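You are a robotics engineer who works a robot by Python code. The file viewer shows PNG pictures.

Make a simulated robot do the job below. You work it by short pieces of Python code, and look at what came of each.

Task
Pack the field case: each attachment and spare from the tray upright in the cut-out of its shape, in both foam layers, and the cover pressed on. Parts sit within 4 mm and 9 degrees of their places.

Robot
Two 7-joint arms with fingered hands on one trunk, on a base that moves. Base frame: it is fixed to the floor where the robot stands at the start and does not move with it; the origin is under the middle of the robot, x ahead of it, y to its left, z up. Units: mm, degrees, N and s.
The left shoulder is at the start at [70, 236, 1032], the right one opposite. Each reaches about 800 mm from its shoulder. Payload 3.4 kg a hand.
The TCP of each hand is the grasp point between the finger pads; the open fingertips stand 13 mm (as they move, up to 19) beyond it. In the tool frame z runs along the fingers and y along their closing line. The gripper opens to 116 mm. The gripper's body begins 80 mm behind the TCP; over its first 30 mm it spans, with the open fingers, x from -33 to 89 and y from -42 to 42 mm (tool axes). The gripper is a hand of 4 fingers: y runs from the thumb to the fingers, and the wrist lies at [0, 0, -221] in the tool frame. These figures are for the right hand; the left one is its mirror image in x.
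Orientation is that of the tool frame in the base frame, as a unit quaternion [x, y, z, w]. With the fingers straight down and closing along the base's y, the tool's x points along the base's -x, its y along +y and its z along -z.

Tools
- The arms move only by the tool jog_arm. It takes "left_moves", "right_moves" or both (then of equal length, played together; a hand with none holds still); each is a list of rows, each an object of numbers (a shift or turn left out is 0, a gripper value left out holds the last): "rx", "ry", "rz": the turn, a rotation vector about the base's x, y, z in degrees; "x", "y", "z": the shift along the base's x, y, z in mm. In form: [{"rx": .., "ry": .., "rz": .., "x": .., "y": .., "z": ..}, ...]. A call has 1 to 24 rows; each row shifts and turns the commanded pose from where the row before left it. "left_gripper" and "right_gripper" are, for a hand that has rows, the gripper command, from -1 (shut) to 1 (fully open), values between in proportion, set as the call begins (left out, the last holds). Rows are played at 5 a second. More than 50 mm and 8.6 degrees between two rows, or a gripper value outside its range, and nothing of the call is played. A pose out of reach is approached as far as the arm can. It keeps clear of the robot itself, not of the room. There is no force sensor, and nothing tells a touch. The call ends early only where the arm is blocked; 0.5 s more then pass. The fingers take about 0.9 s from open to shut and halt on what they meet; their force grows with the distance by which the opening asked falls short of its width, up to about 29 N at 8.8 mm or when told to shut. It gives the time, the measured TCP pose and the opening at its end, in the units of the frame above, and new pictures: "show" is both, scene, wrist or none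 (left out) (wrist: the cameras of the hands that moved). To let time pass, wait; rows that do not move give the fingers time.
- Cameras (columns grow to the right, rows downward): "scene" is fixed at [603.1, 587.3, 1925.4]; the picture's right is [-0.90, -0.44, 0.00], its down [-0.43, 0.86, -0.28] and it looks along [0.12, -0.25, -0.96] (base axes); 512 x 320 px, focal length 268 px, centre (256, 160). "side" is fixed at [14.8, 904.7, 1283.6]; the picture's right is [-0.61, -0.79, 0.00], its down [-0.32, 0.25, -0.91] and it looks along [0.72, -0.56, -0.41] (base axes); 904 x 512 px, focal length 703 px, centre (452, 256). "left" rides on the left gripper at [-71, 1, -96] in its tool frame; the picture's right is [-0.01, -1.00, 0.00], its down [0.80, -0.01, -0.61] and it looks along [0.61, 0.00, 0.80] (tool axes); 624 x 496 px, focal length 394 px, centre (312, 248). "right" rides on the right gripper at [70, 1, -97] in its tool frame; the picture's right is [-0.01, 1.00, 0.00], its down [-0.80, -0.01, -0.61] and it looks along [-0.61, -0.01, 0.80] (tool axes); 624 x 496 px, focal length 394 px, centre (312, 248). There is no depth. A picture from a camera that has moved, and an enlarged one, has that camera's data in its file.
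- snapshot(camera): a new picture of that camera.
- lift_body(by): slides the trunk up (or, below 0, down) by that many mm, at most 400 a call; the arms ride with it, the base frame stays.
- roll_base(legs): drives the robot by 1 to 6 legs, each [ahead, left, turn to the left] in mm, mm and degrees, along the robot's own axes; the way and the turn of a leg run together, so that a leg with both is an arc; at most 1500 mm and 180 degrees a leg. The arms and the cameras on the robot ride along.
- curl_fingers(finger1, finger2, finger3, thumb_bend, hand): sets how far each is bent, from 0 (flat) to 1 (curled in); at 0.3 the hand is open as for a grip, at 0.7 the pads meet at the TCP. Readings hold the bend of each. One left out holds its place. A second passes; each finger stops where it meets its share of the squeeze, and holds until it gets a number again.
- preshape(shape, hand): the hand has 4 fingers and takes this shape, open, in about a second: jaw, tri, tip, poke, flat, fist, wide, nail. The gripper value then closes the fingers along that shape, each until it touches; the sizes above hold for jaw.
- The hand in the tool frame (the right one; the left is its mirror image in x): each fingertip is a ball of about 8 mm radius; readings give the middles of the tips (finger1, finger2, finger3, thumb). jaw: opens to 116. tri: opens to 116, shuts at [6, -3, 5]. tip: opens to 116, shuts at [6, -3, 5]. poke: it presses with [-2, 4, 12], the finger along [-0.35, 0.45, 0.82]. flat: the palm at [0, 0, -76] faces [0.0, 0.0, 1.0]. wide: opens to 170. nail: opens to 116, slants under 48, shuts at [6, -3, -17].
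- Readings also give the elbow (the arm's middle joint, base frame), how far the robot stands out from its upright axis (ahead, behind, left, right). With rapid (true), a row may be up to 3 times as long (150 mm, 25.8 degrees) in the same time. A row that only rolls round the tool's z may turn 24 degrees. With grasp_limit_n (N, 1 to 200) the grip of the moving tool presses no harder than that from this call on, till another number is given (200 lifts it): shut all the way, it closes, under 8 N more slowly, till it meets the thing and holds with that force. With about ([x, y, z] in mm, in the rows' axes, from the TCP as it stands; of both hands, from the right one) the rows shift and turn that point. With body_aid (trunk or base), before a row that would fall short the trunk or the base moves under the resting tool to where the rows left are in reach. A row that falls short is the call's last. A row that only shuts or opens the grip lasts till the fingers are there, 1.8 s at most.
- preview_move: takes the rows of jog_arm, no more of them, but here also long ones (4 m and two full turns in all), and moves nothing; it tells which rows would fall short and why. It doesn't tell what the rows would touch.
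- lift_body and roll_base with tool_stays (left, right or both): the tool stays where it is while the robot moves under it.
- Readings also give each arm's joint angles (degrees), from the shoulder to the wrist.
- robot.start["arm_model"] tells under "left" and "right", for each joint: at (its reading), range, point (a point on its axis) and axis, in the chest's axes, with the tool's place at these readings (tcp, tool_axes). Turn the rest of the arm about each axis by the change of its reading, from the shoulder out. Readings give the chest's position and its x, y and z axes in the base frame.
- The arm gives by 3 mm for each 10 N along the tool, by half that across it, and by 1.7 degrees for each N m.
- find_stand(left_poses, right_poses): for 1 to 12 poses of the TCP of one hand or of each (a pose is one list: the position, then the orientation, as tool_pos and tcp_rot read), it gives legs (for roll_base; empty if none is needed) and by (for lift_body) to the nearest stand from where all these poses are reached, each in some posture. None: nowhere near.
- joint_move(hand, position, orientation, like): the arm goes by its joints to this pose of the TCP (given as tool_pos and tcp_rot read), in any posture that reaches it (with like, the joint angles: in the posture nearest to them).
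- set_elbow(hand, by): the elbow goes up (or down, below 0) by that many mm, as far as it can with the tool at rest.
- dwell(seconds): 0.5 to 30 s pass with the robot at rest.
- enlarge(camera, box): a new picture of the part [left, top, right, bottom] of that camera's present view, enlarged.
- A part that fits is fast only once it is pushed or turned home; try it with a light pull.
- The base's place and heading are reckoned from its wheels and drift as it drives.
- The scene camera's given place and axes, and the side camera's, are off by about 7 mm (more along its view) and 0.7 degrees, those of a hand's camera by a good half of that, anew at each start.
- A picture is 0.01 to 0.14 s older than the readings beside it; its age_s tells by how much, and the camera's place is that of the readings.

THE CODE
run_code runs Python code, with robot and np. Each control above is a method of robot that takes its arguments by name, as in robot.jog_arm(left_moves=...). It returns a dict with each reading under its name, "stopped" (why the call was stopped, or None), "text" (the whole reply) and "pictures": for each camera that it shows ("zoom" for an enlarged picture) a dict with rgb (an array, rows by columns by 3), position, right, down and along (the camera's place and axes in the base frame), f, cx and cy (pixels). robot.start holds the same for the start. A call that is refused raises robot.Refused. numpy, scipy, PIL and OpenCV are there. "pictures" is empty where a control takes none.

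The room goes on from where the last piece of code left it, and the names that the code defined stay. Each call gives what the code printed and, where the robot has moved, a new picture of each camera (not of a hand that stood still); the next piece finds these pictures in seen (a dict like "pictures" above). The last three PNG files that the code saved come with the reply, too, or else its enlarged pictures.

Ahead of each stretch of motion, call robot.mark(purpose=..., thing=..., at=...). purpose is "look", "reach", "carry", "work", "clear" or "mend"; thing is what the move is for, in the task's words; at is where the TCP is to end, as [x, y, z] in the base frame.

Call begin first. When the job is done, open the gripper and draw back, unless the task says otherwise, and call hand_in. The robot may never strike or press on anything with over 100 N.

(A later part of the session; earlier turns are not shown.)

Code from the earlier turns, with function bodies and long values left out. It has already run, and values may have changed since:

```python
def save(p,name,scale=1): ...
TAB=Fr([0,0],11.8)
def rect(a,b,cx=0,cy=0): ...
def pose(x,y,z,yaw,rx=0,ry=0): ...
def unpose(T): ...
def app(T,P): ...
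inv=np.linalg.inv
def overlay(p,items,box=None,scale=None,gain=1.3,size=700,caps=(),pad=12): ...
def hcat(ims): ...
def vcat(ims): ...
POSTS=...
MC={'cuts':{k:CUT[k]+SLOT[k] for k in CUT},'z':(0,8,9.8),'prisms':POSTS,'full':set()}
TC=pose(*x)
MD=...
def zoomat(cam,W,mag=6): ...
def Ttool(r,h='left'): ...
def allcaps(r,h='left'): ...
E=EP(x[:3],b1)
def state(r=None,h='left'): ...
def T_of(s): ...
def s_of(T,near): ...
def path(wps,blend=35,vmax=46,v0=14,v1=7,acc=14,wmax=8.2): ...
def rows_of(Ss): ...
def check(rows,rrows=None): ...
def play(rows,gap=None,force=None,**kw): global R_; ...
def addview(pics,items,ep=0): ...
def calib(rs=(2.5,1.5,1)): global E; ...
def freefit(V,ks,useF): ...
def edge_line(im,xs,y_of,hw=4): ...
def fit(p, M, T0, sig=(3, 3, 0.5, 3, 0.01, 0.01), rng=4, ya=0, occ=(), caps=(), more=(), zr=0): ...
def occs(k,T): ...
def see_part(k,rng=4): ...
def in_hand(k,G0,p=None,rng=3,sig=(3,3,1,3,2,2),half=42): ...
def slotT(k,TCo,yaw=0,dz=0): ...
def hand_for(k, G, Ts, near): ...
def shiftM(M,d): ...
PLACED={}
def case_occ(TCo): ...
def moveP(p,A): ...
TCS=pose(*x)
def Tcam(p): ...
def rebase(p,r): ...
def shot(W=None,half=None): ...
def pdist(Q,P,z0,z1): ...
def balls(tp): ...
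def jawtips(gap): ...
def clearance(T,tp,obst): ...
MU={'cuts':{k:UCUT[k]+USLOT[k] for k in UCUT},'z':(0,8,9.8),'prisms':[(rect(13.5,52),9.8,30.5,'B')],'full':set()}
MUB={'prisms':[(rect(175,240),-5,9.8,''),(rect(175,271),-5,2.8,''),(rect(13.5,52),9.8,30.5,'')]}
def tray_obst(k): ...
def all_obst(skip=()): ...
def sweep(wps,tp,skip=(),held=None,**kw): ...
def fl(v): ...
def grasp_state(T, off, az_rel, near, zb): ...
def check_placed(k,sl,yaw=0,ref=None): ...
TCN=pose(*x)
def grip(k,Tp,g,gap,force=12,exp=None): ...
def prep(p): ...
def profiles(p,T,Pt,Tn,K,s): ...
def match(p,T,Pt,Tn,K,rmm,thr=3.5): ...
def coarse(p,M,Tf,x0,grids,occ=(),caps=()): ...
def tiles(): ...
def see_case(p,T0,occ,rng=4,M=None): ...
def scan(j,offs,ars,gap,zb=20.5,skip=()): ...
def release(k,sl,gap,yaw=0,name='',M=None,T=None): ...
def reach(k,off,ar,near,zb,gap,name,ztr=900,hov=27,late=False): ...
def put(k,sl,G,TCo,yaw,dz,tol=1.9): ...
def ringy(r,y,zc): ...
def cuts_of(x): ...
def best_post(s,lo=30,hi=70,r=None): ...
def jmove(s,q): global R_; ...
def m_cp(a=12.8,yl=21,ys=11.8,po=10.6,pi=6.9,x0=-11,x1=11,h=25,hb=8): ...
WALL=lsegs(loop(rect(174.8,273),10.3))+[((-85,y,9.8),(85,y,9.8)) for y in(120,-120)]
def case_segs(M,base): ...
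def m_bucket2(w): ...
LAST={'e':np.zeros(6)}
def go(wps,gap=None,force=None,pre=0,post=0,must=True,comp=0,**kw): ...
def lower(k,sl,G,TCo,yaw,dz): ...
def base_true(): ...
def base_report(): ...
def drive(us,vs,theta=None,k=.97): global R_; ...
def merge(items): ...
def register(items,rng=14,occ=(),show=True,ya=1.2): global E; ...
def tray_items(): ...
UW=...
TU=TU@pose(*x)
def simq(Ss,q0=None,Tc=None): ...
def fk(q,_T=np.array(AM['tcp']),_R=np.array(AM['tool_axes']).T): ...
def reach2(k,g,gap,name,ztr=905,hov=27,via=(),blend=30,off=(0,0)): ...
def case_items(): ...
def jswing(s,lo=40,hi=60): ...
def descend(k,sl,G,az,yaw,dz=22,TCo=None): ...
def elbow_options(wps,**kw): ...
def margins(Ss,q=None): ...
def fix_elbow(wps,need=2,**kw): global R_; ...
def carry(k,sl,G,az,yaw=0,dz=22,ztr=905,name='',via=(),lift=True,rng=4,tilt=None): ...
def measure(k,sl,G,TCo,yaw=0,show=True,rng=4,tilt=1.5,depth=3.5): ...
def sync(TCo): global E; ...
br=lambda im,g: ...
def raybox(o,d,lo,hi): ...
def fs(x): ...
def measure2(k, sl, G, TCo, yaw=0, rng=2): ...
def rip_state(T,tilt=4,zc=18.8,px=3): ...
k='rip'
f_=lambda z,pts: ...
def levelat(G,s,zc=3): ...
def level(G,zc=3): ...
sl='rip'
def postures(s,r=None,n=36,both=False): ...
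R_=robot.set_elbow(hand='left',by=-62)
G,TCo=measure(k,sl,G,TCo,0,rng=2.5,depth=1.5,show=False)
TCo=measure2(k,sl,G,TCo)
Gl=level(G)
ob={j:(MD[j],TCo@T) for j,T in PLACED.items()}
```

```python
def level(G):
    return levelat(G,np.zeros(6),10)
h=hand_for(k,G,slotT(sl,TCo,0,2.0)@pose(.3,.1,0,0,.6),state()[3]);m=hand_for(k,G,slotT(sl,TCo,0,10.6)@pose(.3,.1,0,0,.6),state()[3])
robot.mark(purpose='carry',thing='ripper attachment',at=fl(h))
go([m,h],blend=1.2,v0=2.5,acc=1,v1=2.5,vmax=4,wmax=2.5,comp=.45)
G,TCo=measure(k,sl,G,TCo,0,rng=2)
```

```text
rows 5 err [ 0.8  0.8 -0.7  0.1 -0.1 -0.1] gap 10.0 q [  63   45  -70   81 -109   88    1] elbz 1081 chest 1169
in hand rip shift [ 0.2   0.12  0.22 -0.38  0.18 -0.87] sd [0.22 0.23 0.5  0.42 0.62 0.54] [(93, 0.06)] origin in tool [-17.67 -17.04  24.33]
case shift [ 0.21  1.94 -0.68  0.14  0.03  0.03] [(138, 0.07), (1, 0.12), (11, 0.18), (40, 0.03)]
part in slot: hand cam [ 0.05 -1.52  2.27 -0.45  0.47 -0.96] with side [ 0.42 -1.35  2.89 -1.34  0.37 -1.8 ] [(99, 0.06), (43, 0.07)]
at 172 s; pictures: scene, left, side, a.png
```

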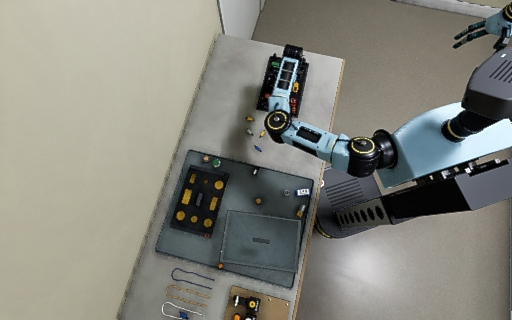

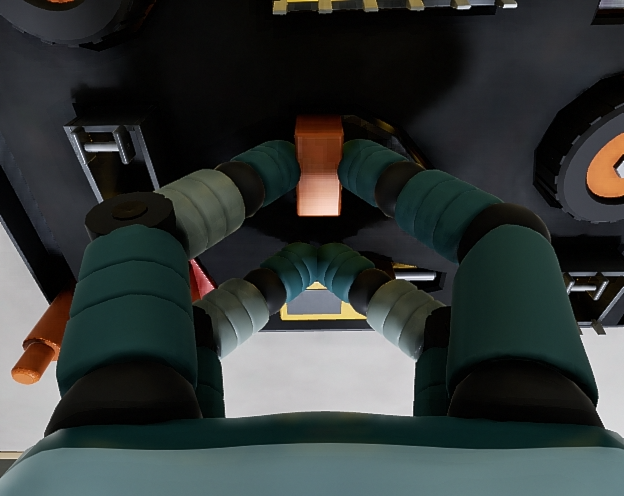

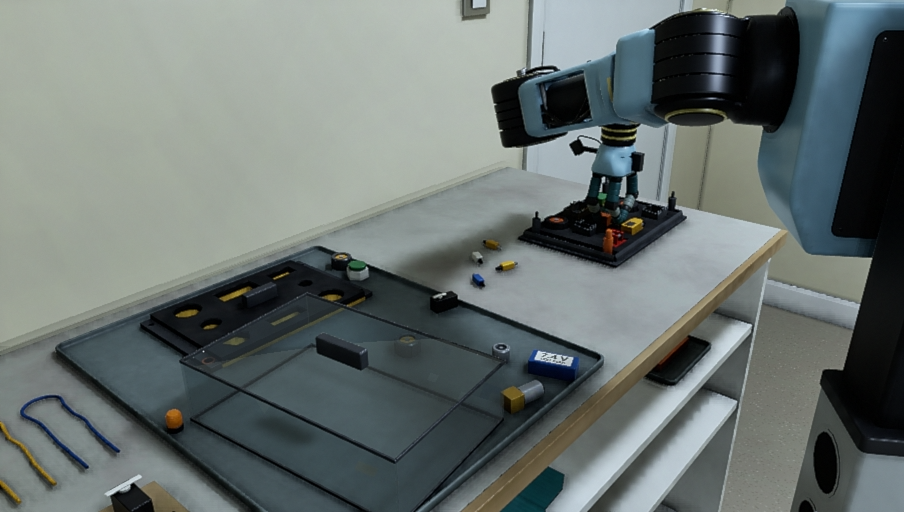

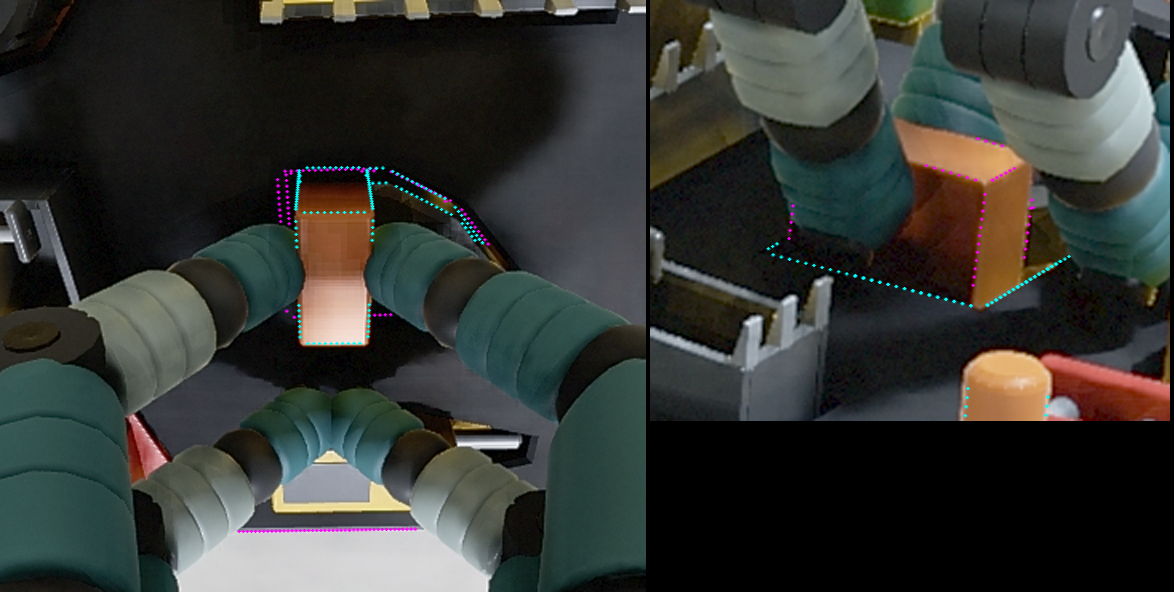

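```python
sync(TCo);release('rip','rip',21,0,name='ripper attachment');case_segs(MC,WALL)
print(R_['left_finger_gap'],R_['left_fingertips'])
T0=slotT('rip',TCo);p=shot(T0[:3,3]+[0,0,10],42);T,x,sd,e=fit(p,MD['rip'],T0,(2,2,2,2,2,2),2,2,[({'prisms':[(rect(190,290),-10,9.3,'')]},TCo)],p['caps']);print(x,e)
a=overlay(p,[(MD['rip'],T,())],caps=p['caps'],box=[0,0,624,496],scale=1,gain=1.6)
z=zoomat('side',app(TCS,[0,0,20]));save(hcat([a,(255*(z['rgb']/255.)**(1/1.6)).astype(np.uint8)]),'a.png')
print(len(MU.get('segs',[])),UW,unpose(TU),POSTS)
```

```text
2.8 ])), (array([-72.85, 123.06,   2.8 ]), array([-70. , 122.3,   2.8])), (array([-70. , 122.3,   2.8]), array([-67.15, 123.06,   2.8 ])), (array([-67.15, 123.06,   2.8 ]), array([-65.06, 125.15,   2.8 ])), (array([-65.06, 125.15,   2.8 ]), array([-64.3, 128. ,   2.8])), (array([ -66.2, -128. ,    2.8]), array([ -66.71, -126.1 ,    2.8 ])), (array([ -66.71, -126.1 ,    2.8 ]), array([ -68.1 , -124.71,    2.8 ])), (array([ -68.1 , -124.71,    2.8 ]), array([ -70. , -124.2,    2.8])), (array([ -70. , -124.2,    2.8]), array([ -71.9 , -124.71,    2.8 ])), (array([ -71.9 , -124.71,    2.8 ]), array([ -73.29, -126.1 ,    2.8 ])), (array([ -73.29, -126.1 ,    2.8 ]), array([ -73.8, -128. ,    2.8])), (array([ -73.8, -128. ,    2.8]), array([ -73.29, -129.9 ,    2.8 ])), (array([ -73.29, -129.9 ,    2.8 ]), array([ -71.9 , -131.29,    2.8 ])), (array([ -71.9 , -131.29,    2.8 ]), array([ -70. , -131.8,    2.8])), (array([ -70. , -131.8,    2.8]), array([ -68.1 , -131.29,    2.8 ])), (array([ -68.1 , -131.29,    2.8 ]), array([ -66.71, -129.9 ,    2.8 ])), (array([ -66.71, -129.9 ,    2.8 ]), array([ -66.2, -128. ,    2.8]))] [886.03 573.15 807.3   11.78   0.     0.  ] [(array([[ 77.  , 128.  ],
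       [ 76.87, 129.37],
       [ 76.47, 130.68],
       [ 75.82, 131.89],
       [ 74.95, 132.95],
       [ 73.89, 133.82],
       [ 72.68, 134.47],
       [ 71.37, 134.87],
       [ 70.  , 135.  ],
       [ 68.63, 134.87],
       [ 67.32, 134.47],
       [ 66.11, 133.82],
       [ 65.05, 132.95],
       [ 64.18, 131.89],
       [ 63.53, 130.68],
       [ 63.13, 129.37],
       [ 63.  , 128.  ],
       [ 63.13, 126.63],
       [ 63.53, 125.32],
       [ 64.18, 124.11],
       [ 65.05, 123.05],
       [ 66.11, 122.18],
       [ 67.32, 121.53],
       [ 68.63, 121.13],
       [ 70.  , 121.  ],
       [ 71.37, 121.13],
       [ 72.68, 121.53],
       [ 73.89, 122.18],
       [ 74.95, 123.05],
       [ 75.82, 124.11],
       [ 76.47, 125.32],
       [ 76.87, 126.63]]), 10, 33.6, 'sB'), (array([[  77.  , -128.  ],
       [  76.87, -126.63],
       [  76.47, -125.32],
       [  75.82, -124.11],
       [  74.95, -123.05],
       [  73.89, -122.18],
       [  72.68, -121.53],
       [  71.37, -121.13],
       [  70.  , -121.  ],
       [  68.63, -121.13],
       [  67.32, -121.53],
       [  66.11, -122.18],
       [  65.05, -123.05],
       [  64.18, -124.11],
       [  63.53, -125.32],
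       [  63.13, -126.63],
       [  63.  , -128.  ],
       [  63.13, -129.37],
       [  63.53, -130.68],
       [  64.18, -131.89],
       [  65.05, -132.95],
       [  66.11, -133.82],
       [  67.32, -134.47],
       [  68.63, -134.87],
       [  70.  , -135.  ],
       [  71.37, -134.87],
       [  72.68, -134.47],
       [  73.89, -133.82],
       [  74.95, -132.95],
       [  75.82, -131.89],
       [  76.47, -130.68],
       [  76.87, -129.37]]), 10, 33.6, 'sB'), (array([[-62.5 , 128.  ],
       [-62.64, 129.46],
       [-63.07, 130.87],
       [-63.76, 132.17],
       [-64.7 , 133.3 ],
       [-65.83, 134.24],
       [-67.13, 134.93],
       [-68.54, 135.36],
       [-70.  , 135.5 ],
       [-71.46, 135.36],
       [-72.87, 134.93],
       [-74.17, 134.24],
       [-75.3 , 133.3 ],
       [-76.24, 132.17],
       [-76.93, 130.87],
       [-77.36, 129.46],
       [-77.5 , 128.  ],
       [-77.36, 126.54],
       [-76.93, 125.13],
       [-76.24, 123.83],
       [-75.3 , 122.7 ],
       [-74.17, 121.76],
       [-72.87, 121.07],
       [-71.46, 120.64],
       [-70.  , 120.5 ],
       [-68.54, 120.64],
       [-67.13, 121.07],
       [-65.83, 121.76],
       [-64.7 , 122.7 ],
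       [-63.76, 123.83],
       [-63.07, 125.13],
       [-62.64, 126.54]]), 10, 33.6, 'sB'), (array([[ -63.  , -128.  ],
       [ -63.13, -126.63],
       [ -63.53, -125.32],
       [ -64.18, -124.11],
       [ -65.05, -123.05],
       [ -66.11, -122.18],
       [ -67.32, -121.53],
       [ -68.63, -121.13],
       [ -70.  , -121.  ],
       [ -71.37, -121.13],
       [ -72.68, -121.53],
       [ -73.89, -122.18],
       [ -74.95, -123.05],
       [ -75.82, -124.11],
       [ -76.47, -125.32],
       [ -76.87, -126.63],
       [ -77.  , -128.  ],
       [ -76.87, -129.37],
       [ -76.47, -130.68],
       [ -75.82, -131.89],
       [ -74.95, -132.95],
       [ -73.89, -133.82],
       [ -72.68, -134.47],
       [ -71.37, -134.87],
       [ -70.  , -135.  ],
       [ -68.63, -134.87],
       [ -67.32, -134.47],
       [ -66.11, -133.82],
       [ -65.05, -132.95],
       [ -64.18, -131.89],
       [ -63.53, -130.68],
       [ -63.13, -129.37]]), 10, 33.6, 'sB'), (array([[ 72.7 , 128.  ],
       [ 72.65, 128.53],
       [ 72.49, 129.03],
       [ 72.24, 129.5 ],
       [ 71.91, 129.91],
       [ 71.5 , 130.24],
       [ 71.03, 130.49],
       [ 70.53, 130.65],
       [ 70.  , 130.7 ],
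       [ 69.47, 130.65],
       [ 68.97, 130.49],
       [ 68.5 , 130.24],
       [ 68.09, 129.91],
       [ 67.76, 129.5 ],
       [ 67.51, 129.03],
       [ 67.35, 128.53],
       [ 67.3 , 128.  ],
       [ 67.35, 127.47],
       [ 67.51, 126.97],
       [ 67.76, 126.5 ],
       [ 68.09, 126.09],
       [ 68.5 , 125.76],
       [ 68.97, 125.51],
       [ 69.47, 125.35],
       [ 70.  , 125.3 ],
       [ 70.53, 125.35],
       [ 71.03, 125.51],
       [ 71.5 , 125.76],
       [ 71.91, 126.09],
       [ 72.24, 126.5 ],
       [ 72.49, 126.97],
       [ 72.65, 127.47]]), 33.6, 45, 'sT'), (array([[  72.7 , -128.  ],
       [  72.65, -127.47],
       [  72.49, -126.97],
       [  72.24, -126.5 ],
       [  71.91, -126.09],
       [  71.5 , -125.76],
       [  71.03, -125.51],
       [  70.53, -125.35],
       [  70.  , -125.3 ],
       [  69.47, -125.35],
       [  68.97, -125.51],
       [  68.5 , -125.76],
       [  68.09, -126.09],
       [  67.76, -126.5 ],
       [  67.51, -126.97],
       [  67.35, -127.47],
       [  67.3 , -128.  ],
       [  67.35, -128.53],
       [  67.51, -129.03],
       [  67.76, -129.5 ],
       [  68.09, -129.91],
       [  68.5 , -130.24],
       [  68.97, -130.49],
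       [  69.47, -130.65],
       [  70.  , -130.7 ],
       [  70.53, -130.65],
       [  71.03, -130.49],
       [  71.5 , -130.24],
       [  71.91, -129.91],
       [  72.24, -129.5 ],
       [  72.49, -129.03],
       [  72.65, -128.53]]), 33.6, 45, 'sT'), (array([[-65.3 , 128.  ],
       [-65.39, 128.92],
       [-65.66, 129.8 ],
       [-66.09, 130.61],
       [-66.68, 131.32],
       [-67.39, 131.91],
       [-68.2 , 132.34],
       [-69.08, 132.61],
       [-70.  , 132.7 ],
       [-70.92, 132.61],
       [-71.8 , 132.34],
       [-72.61, 131.91],
       [-73.32, 131.32],
       [-73.91, 130.61],
       [-74.34, 129.8 ],
       [-74.61, 128.92],
       [-74.7 , 128.  ],
       [-74.61, 127.08],
       [-74.34, 126.2 ],
       [-73.91, 125.39],
       [-73.32, 124.68],
       [-72.61, 124.09],
       [-71.8 , 123.66],
       [-70.92, 123.39],
       [-70.  , 123.3 ],
       [-69.08, 123.39],
       [-68.2 , 123.66],
       [-67.39, 124.09],
       [-66.68, 124.68],
       [-66.09, 125.39],
       [-65.66, 126.2 ],
       [-65.39, 127.08]]), 33.6, 45, 'sT'), (array([[ -67.3 , -128.  ],
       [ -67.35, -127.47],
       [ -67.51, -126.97],
       [ -67.76, -126.5 ],
       [ -68.09, -126.09],
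       [ -68.5 , -125.76],
       [ -68.97, -125.51],
       [ -69.47, -125.35],
       [ -70.  , -125.3 ],
       [ -70.53, -125.35],
       [ -71.03, -125.51],
       [ -71.5 , -125.76],
       [ -71.91, -126.09],
       [ -72.24, -126.5 ],
       [ -72.49, -126.97],
       [ -72.65, -127.47],
       [ -72.7 , -128.  ],
       [ -72.65, -128.53],
       [ -72.49, -129.03],
       [ -72.24, -129.5 ],
       [ -71.91, -129.91],
       [ -71.5 , -130.24],
       [ -71.03, -130.49],
       [ -70.53, -130.65],
       [ -70.  , -130.7 ],
       [ -69.47, -130.65],
       [ -68.97, -130.49],
       [ -68.5 , -130.24],
       [ -68.09, -129.91],
       [ -67.76, -129.5 ],
       [ -67.51, -129.03],
       [ -67.35, -128.53]]), 33.6, 45, 'sT')]
at 173 s; pictures: scene, left, side, a.png
```

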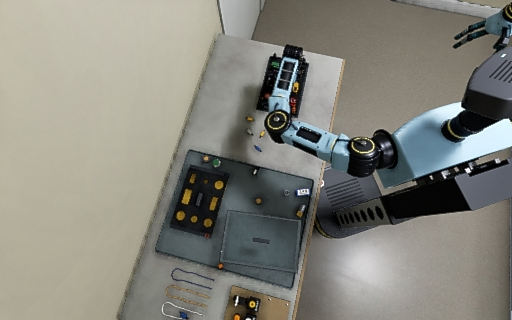

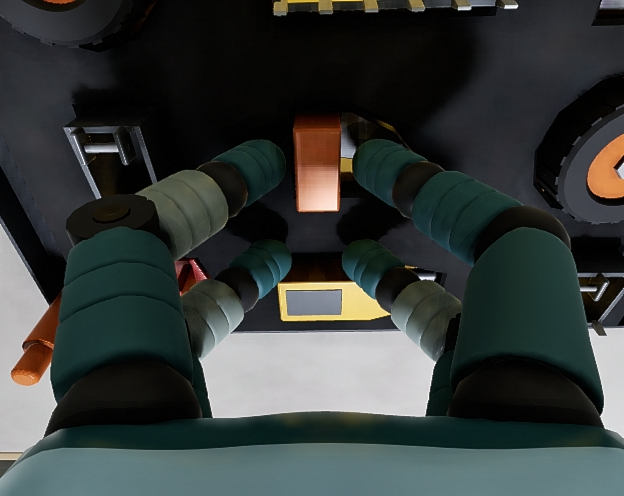

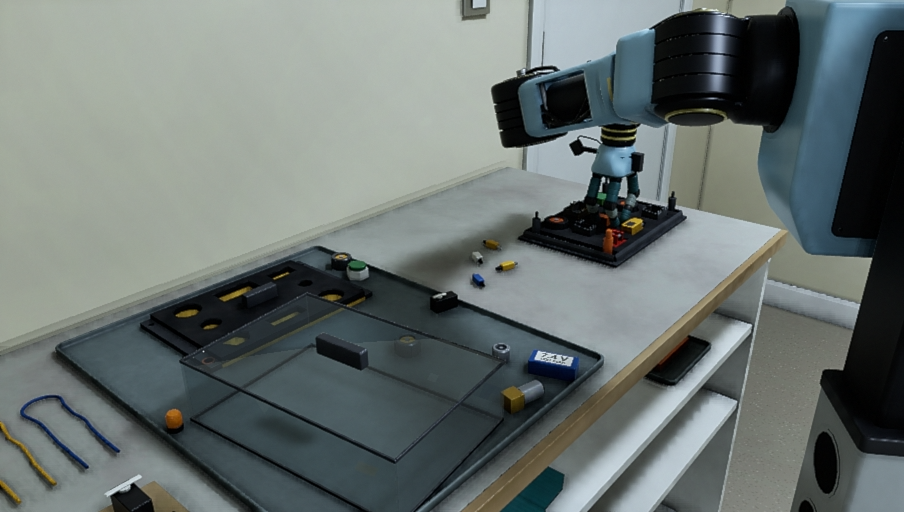

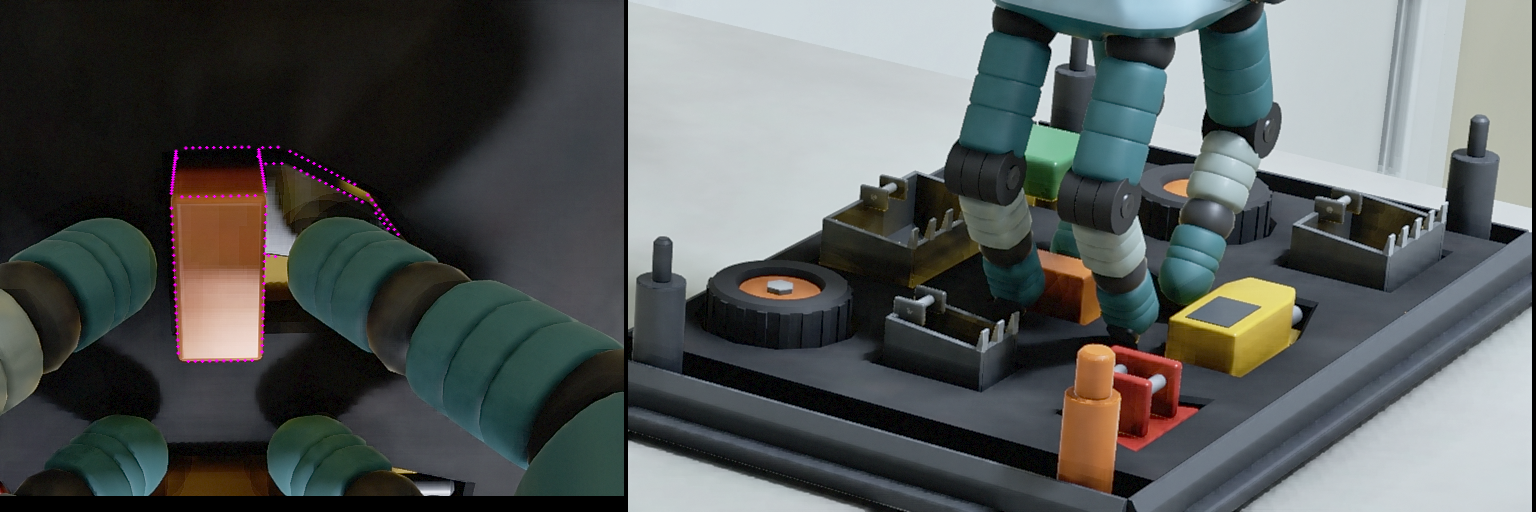

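```python
print('rip fit',x.round(2),e)
print(R_['left_finger_gap'],state(),unpose(E))
Tu=inv(E)@TU;g=grasp_state(Tu,(0,0),90,100,24.5);h=g+[0,0,27,0,0,0];s0=state()
wps=[[*s0[:2],905,*s0[3:]],[*h[:2],915,*h[3:]],h];Ss=path([s0]+wps,blend=[45,30]);print(g,len(Ss))
sweep(wps,jawtips(21),blend=[45,30],skip=('case',));mg,Q=margins(Ss);print(mg.round(),Q[-1].round());print(check(rows_of(Ss)))
# carry
TL=inv(E)@TC@pose(0,0,38.6,0);gp=grasp_state(TL,(0,0),90,100,24.5);w2=[g,g+[0,0,85,0,0,0],gp+[0,0,50,0,0,0],gp];S2=path(w2,blend=40);mg,Q2=margins(S2,Q[-1]);print(gp,mg.round());print(Q2[::3].round())
print(check(rows_of(Ss+[g]+S2[1:])))
```

```text
rip fit [ 0.64 -0.74  1.2  -0.76  0.35  0.23] [(81, 0.06)]
21.1 [773.2  -50.9  835.7   10.78   0.     0.  ] [ 6.29 -3.44 -1.11  0.07  0.    0.  ]
[880.45 575.51 832.91 101.71   0.     0.  ] 21
  sweep {'in_hm': 1.5, 'in_rip': 2.1, 'layer': 11.6, 'in_nb': 20.1}
[103.  31.  49.  37.  55.  20. 154.] [ 60. 104. -98.  49. -58.  68.  -3.]

[793.34 -62.98 872.57 102.86   0.     0.  ] [102.  30.  49.  40.  52.  11.  83.]
[[  60.  104.  -98.   49.  -58.   68.   -3.]
 [  57.  112.  -81.   58.  -67.   78.    3.]
 [  54.  117.  -72.   88.  -73.   76.   30.]
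 [  51.  109.  -61.  102.  -80.   80.   55.]
 [  53.   87.  -51.  104.  -91.   92.   76.]
 [  62.   59.  -53.   93. -103.  103.   87.]
 [  67.   41.  -58.   77. -111.  102.   89.]]
at 173 s; pictures: scene, side
```

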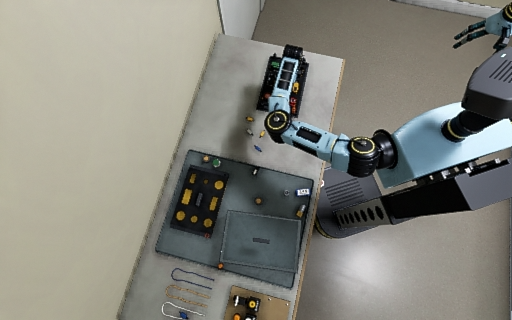

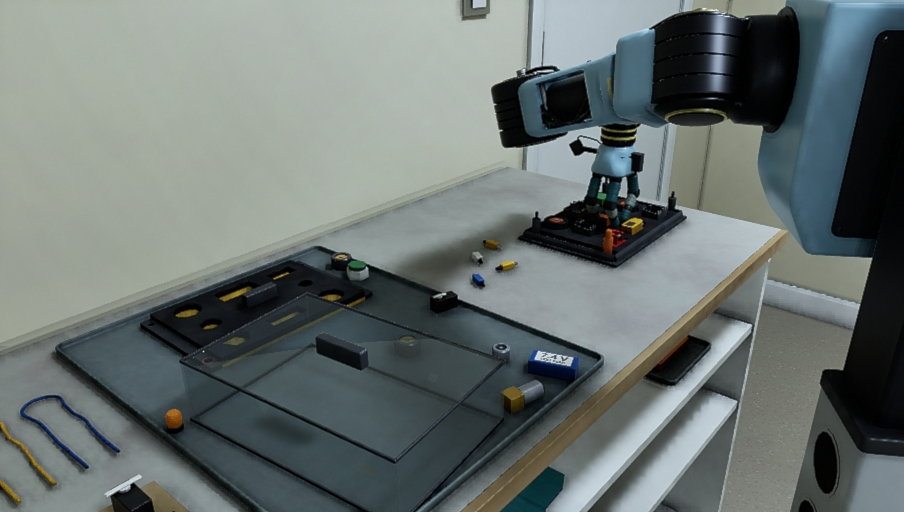

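```python
robot.mark(purpose='reach',thing='upper foam layer',at=fl(g));go(wps,blend=[45,30])
ims=[check_placed('rip','rip'),check_placed('cp','cp'),check_placed('mb','mb',180)];save(vcat(ims),'b.png')
Tu=inv(E)@TU;p=shot();Tu2,x,sd,e=fit(p,MU,Tu,(5,5,1.5,1,.25,.25),6,1,(),p['caps'],more=tiles(),zr=1.5);print(x,sd,e)
save(overlay(p,[(MU,Tu2,())],caps=p['caps'],box=[0,0,624,496],scale=1.6,gain=1.5),'a.png')
```

```text
rows 20 err [ 0.8 -0.3  1.1 -0.3  0.3 -0.1] gap 22.3 q [ 59 105 -97  52 -59  67  -2] elbz 1183 chest 1166
placed rip [-0.19  0.79  0.95 -0.79 -0.84 -0.17] [(74, 0.08), (74, 0.11)]
placed cp [-0.21  0.86  0.12 -0.22 -0.82  0.18] [(86, 0.1), (121, 0.15)]
placed mb [-0.29 -0.95 -0.03 -0.53  0.22  0.92] [(176, 0.15), (199, 0.27)]
[ 4.33 -5.95  0.9  -0.37 -0.14 -0.04] [0.11 0.08 0.19 0.05 0.06 0.07] [(356, 0.08), (24, 0.04), (70, 0.07), (229, 0.06)]
at 178 s; pictures: scene, left, side, b.png, a.png
```

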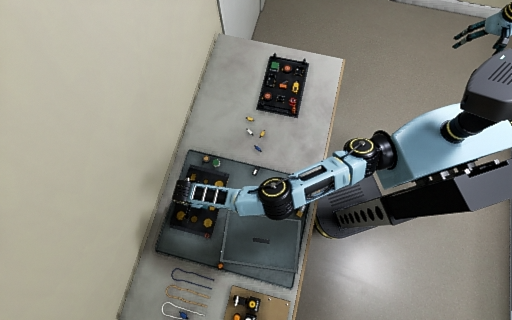

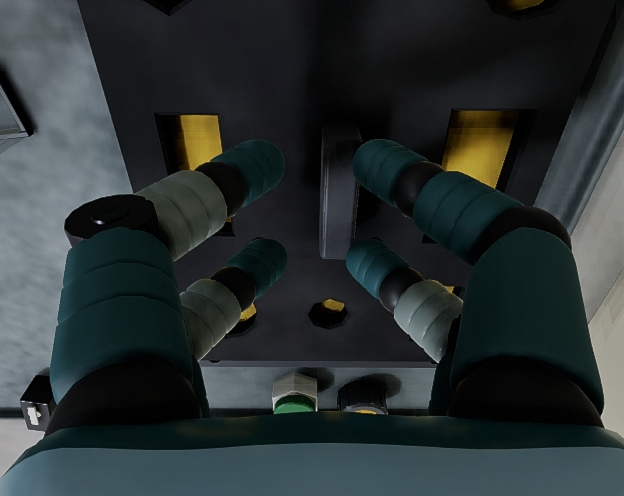

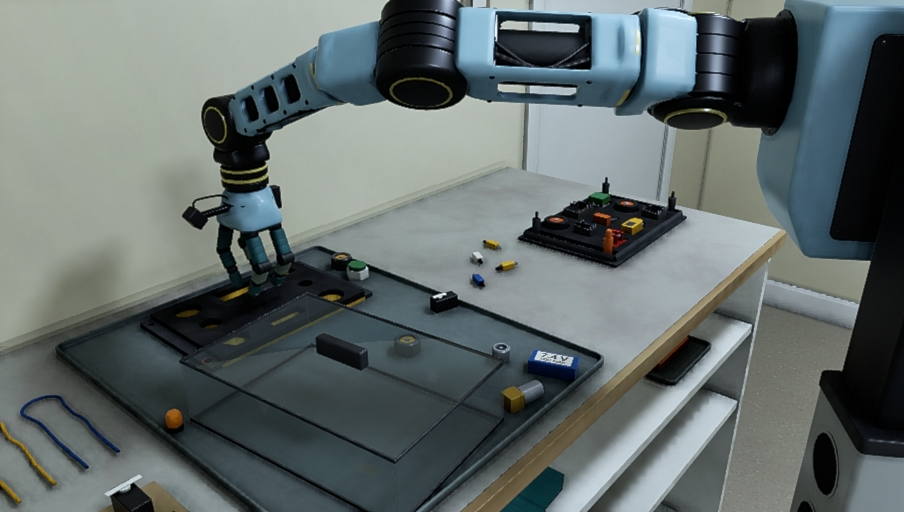

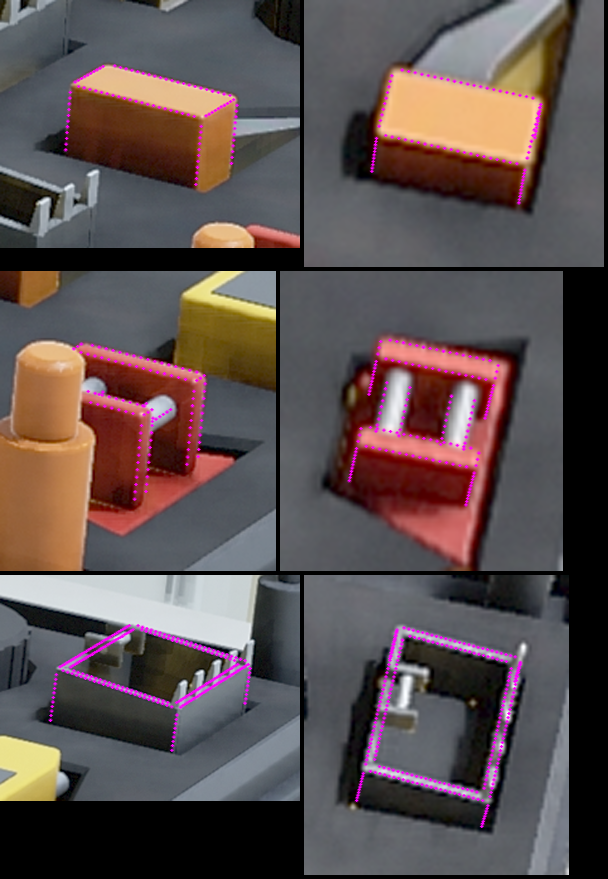

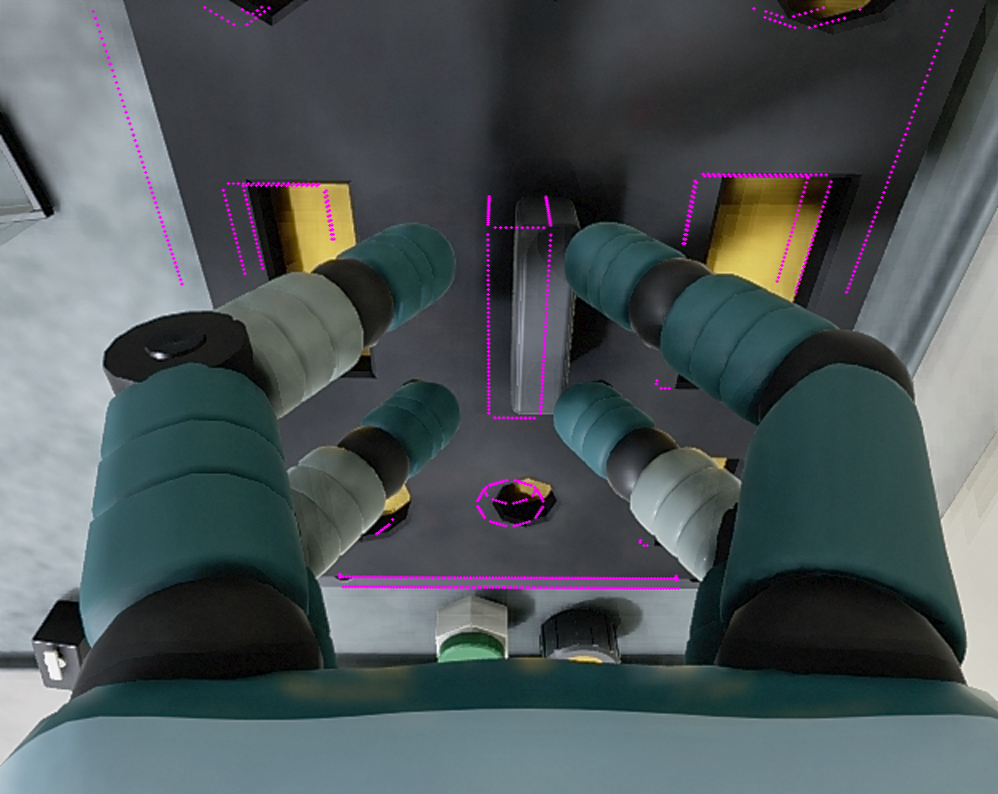

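```python
Tu3,x,sd,e=fit(p,MU,Tu2,(8,8,1.5,1,.25,.25),9,1.5,(),p['caps'],more=tiles(),zr=1.5);print(x,sd,e)
Tu3,x,sd,e=fit(p,MU,Tu3,(8,8,1.5,1,.25,.25),2,.6,(),p['caps'],more=tiles(),zr=1.5);print(x,sd,e);print(unpose(Tu3),unpose(Tu))
save(overlay(p,[(MU,Tu3,())],caps=p['caps'],box=[0,0,624,496],scale=1.6,gain=1.5),'a.png')
ps=prep(zoomat('side',app(TU,[0,0,10])));save(overlay(ps,[(MU,TU,())],box=[0,0,904,512],scale=1.3,gain=1.8),'b.png')
```

```text
[ 6.18  0.83 -0.44 -0.34 -0.11  0.17] [0.03 0.04 0.04 0.03 0.02 0.04] [(719, 0.11), (136, 0.06), (199, 0.12), (360, 0.09)]
[ 0.01  0.01  0.   -0.01 -0.    0.02] [0.03 0.04 0.04 0.03 0.02 0.04] [(728, 0.11), (131, 0.08), (204, 0.14), (359, 0.08)]
[890.96 570.39 808.87  10.99  -0.21   0.2 ] [880.45 575.51 808.41  11.71   0.     0.  ]
at 178 s; pictures: a.png, b.png
```

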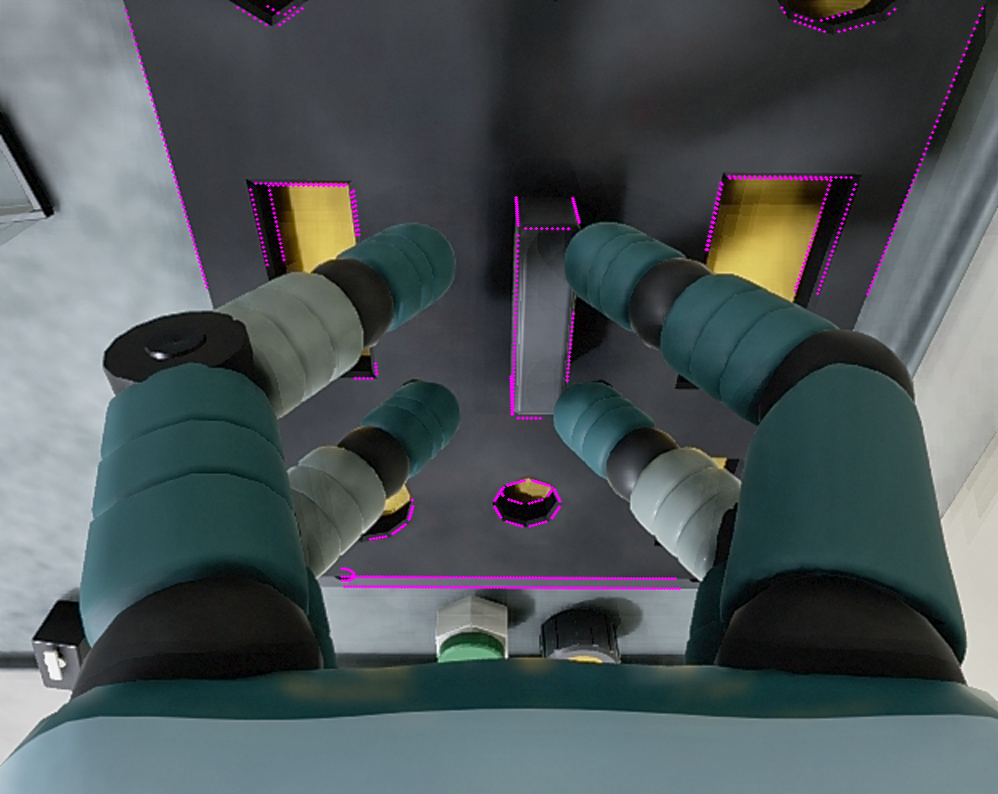

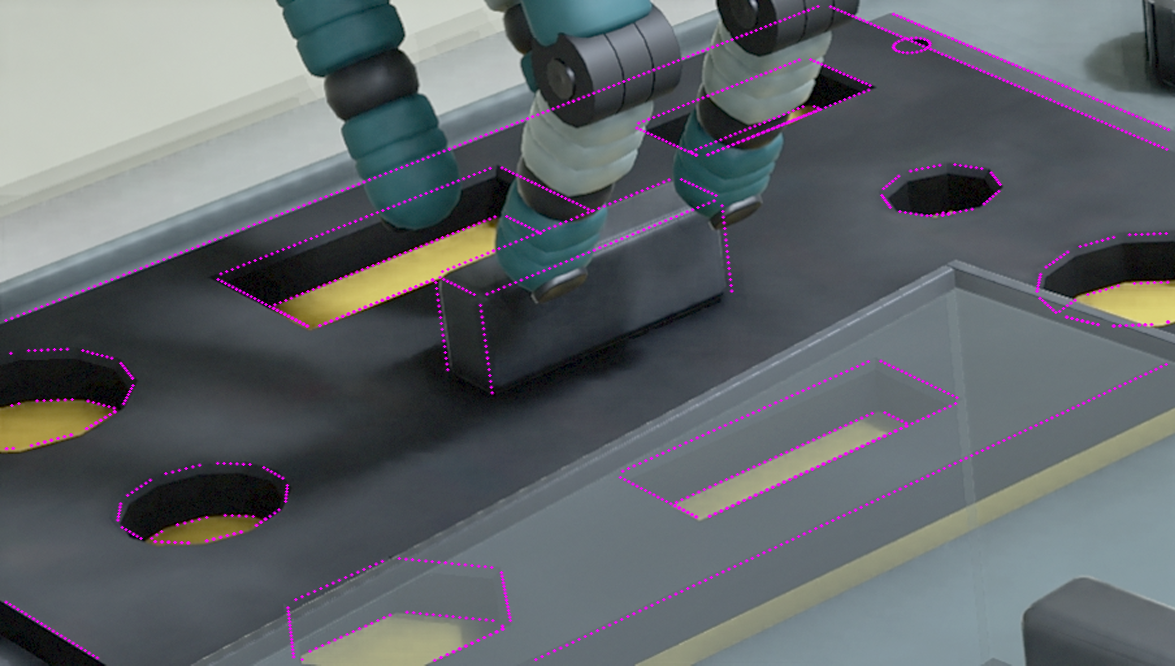

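```python
Tu=pose(*unpose(Tu3)[:4]);g=grasp_state(Tu,(0,0),90,100,24.3);g[:3]+=T_of(g)[:3,:3]@[.5,0,0];m=g+[0,0,21,0,0,0]
robot.mark(purpose='reach',thing='upper foam layer',at=fl(g));go([m,g],blend=4,v0=7,acc=3,v1=4,vmax=10,wmax=5,comp=.3)
p=shot();Tu4,x,sd,e=fit(p,MU,Tu,(4,4,1.5,1,.25,.25),3,.6,(),p['caps'],more=tiles(),zr=1.5);print(x,e);Gu=inv(Ttool(R_))@Tu4;print('layer in tool',Gu[:3,3],unpose(T_of(np.zeros(6))@Gu))
assert abs(Gu[1,3])<2.5 and abs(Gu[0,3])<3
r=play([{'z':0}],gap=2,force=22);print(r['left_finger_gap'],r['left_fingertips'])
p=shot();Tu5,x,sd,e=fit(p,MU,Ttool(R_)@Gu,(4,4,1.5,1,.4,.4),3,.6,(),p['caps'],more=tiles(),zr=1.5);print(x,e);Gu=inv(Ttool(R_))@Tu5;print('layer in tool',Gu[:3,3],unpose(T_of(np.zeros(6))@Gu))
save(overlay(p,[(MU,Tu5,())],caps=p['caps'],box=[0,0,624,496],scale=1.4,gain=1.5),'a.png')
```

```text
rows 5 err [-0.3 -0.4  0.3  0.5 -0.5 -0.4] gap 22.3 q [  59   99 -103   45  -53   65   -5] elbz 1168 chest 1166
[ 0.5  -0.92 -0.34  0.03 -0.38 -0.09] [(482, 0.11), (134, 0.1), (131, 0.08), (188, 0.12)]
layer in tool [-0.2  -0.35 24.97] [  0.2   -0.35 -24.97 -90.43   0.13   0.26]
12.0 [[-18.2, 11.5, 3.6], [18.9, 11.3, 3.6], [18.8, -11.6, 4.2], [-18.6, -11.5, 3.1]]
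[-0.23 -0.2   0.62  0.12 -0.01 -0.06] [(423, 0.1), (134, 0.1), (126, 0.07), (140, 0.12)]
layer in tool [-0.05 -0.09 24.36] [  0.05  -0.09 -24.36 -90.31   0.11   0.21]
at 181 s; pictures: scene, left, side, a.png
```

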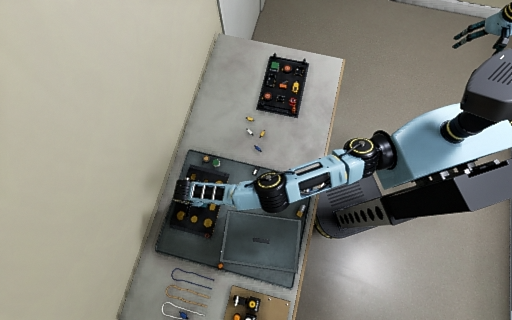

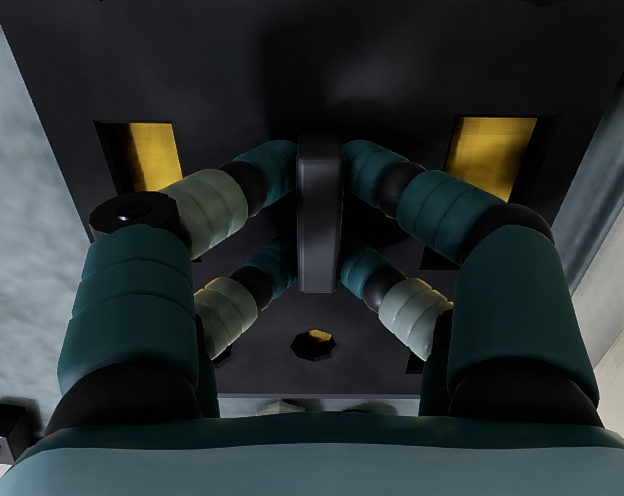

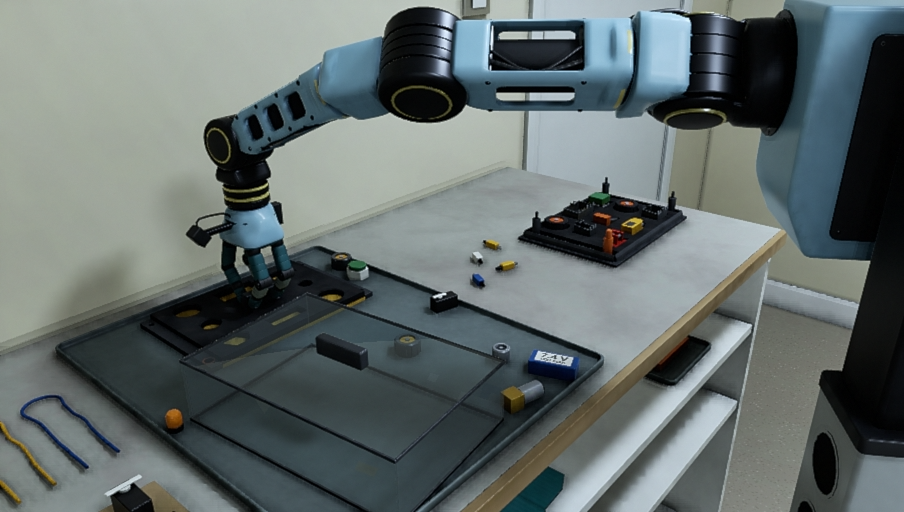

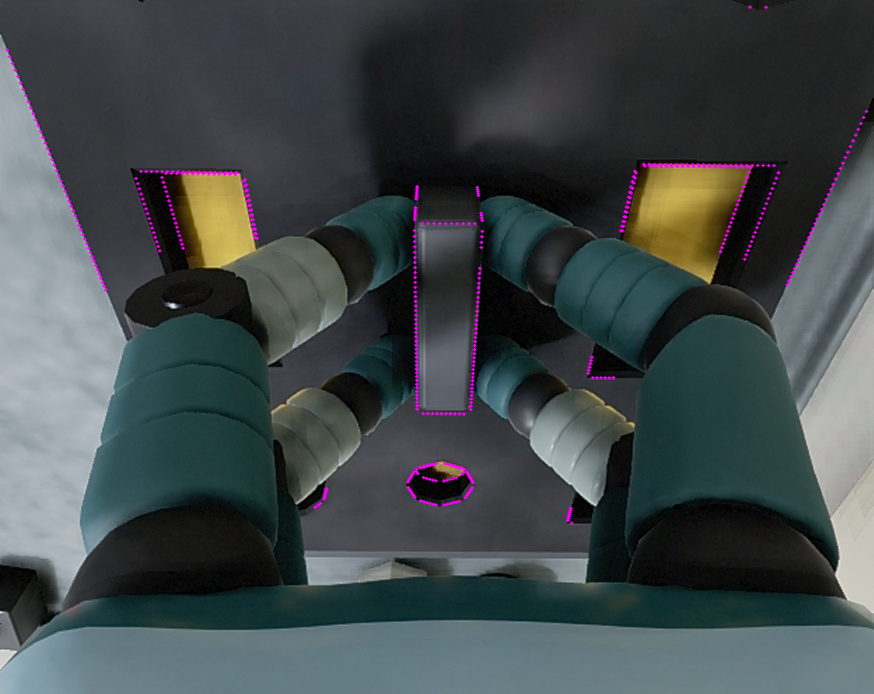

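```python
LAYER_ON_TRAY=False
Gl=levelat(Gu,np.zeros(6),20);TCo=inv(E)@TC
h=s_of(TCo@pose(0,0,47+5+8,0)@inv(Gl),100);s0=state();via=app(inv(E),TAB.w([960,230,0]))
wps=[[*s0[:2],915,*s0[3:]],[*via[:2],922,*s0[3:]],[*h[:2],922,*h[3:]],h];kw=dict(blend=[45,100,22],vmax=38,v0=7,acc=8,v1=5)
o=sweep(wps,R_['left_fingertips'],held=(MUB,Gl),skip=('layer',),**kw);Ss=path([s0]+wps,**kw);mg,Q=margins(Ss);print(len(Ss),mg.round(),Q[-1].round(),h)
assert min(o.values())>5
robot.mark(purpose='carry',thing='upper foam layer',at=fl(h-[0,0,21,0,0,0]));go(wps,**kw)
p=shot();Tu,x,sd,e=fit(p,MU,Ttool(R_)@Gu,(2,2,2,1,1.5,1.5),2,.6,(),p['caps'],more=tiles(),zr=1.5);print(x,e);Gu=inv(Ttool(R_))@Tu;print('layer in tool',unpose(T_of(np.zeros(6))@Gu),'in case',unpose(inv(TCo)@Tu))
```

```text
sweep {'rim': 6.6, 'hex': 8.2, 'case': 10.4, 'sA': 15.3}
26 [100.  36.  44.  43.  56.  16.  82.] [  68.   42.  -64.   76. -108.   96.   90.] [793.19 -63.02 893.82 103.17   0.     0.  ]
  rows 25 err [ 0.4  1.2  0.4 -0.1  0.1  0.3] gap 12.2 q [  70   43  -67   77 -106   95   90] elbz 1099 chest 1166
[ 0.49 -0.29 -0.19  0.1  -0.11 -0.7 ] [(403, 0.11), (115, 0.13), (111, 0.13), (144, 0.16)]
layer in tool [ -0.34  -0.5  -24.55 -90.21  -0.15  -0.45] in case [ 0.91  0.8  60.18  0.   -0.04 -0.22]
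at 187 s; pictures: scene, left, side, 676_zoom.png, 677_zoom.png, 678_zoom.png
```

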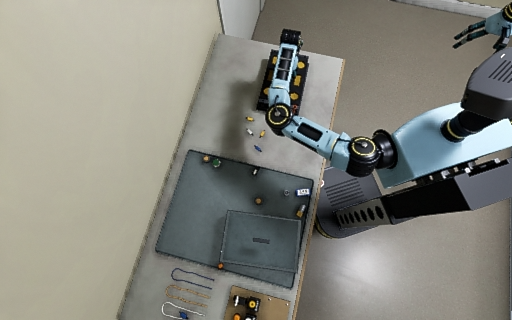

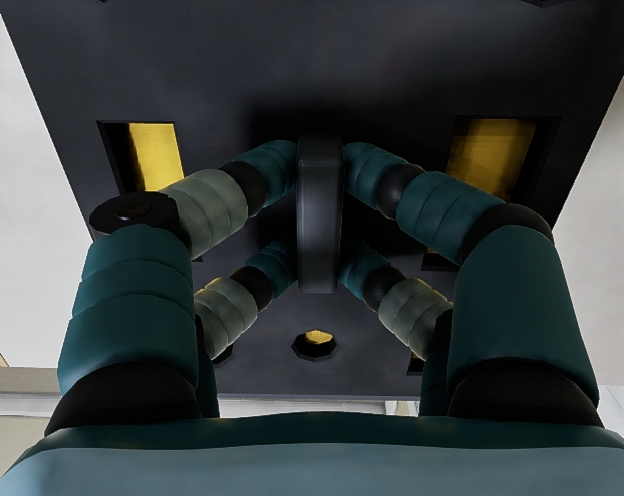

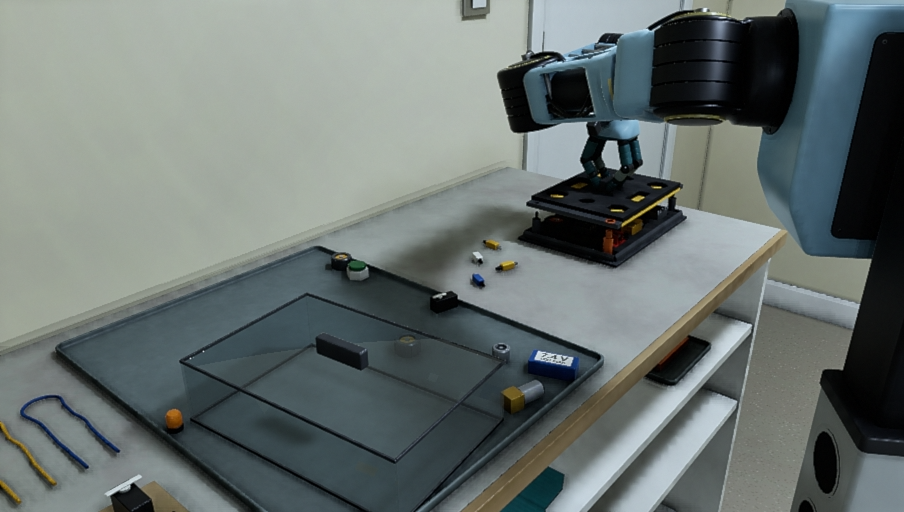

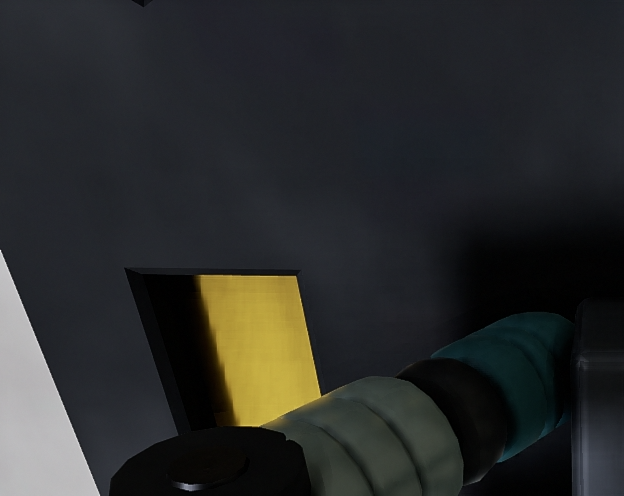

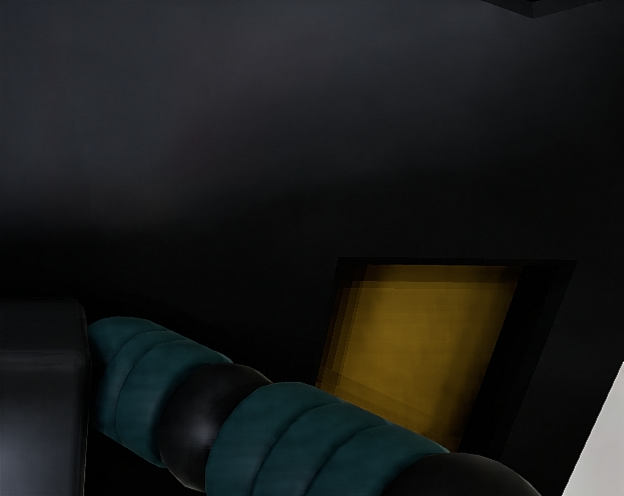

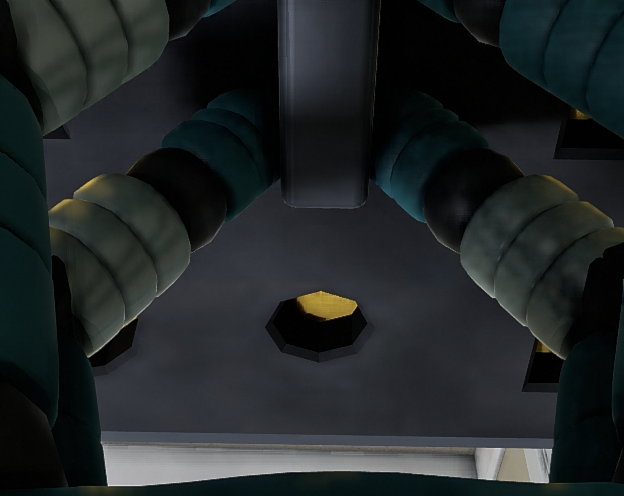

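```python
L0=inv(TCo)@Tu
ps=prep(moveP(zoomat('side',app(TCS,[0,0,40])),inv(TCS)));pn=prep(moveP(zoomat('scene',app(TCN,[0,0,45])),inv(TCN)))
caps=[(app(inv(TCo),a),app(inv(TCo),b),r) for a,b,r in allcaps(R_)]
I4=np.eye(4)
save(overlay(ps,[(MU,L0,()),(MC,I4,[(MUB,L0)])],box=[0,0,904,512],scale=1.7,gain=1.9,caps=caps),'a.png')
save(overlay(pn,[(MU,L0,()),(MC,I4,[(MUB,L0)])],box=[0,0,512,320],scale=2.4,gain=1.9,caps=caps),'b.png');print(ps['rgb'].shape,pn['rgb'].shape)
```

```text
(512, 904, 3) (320, 512, 3)
at 187 s; pictures: a.png, b.png
```

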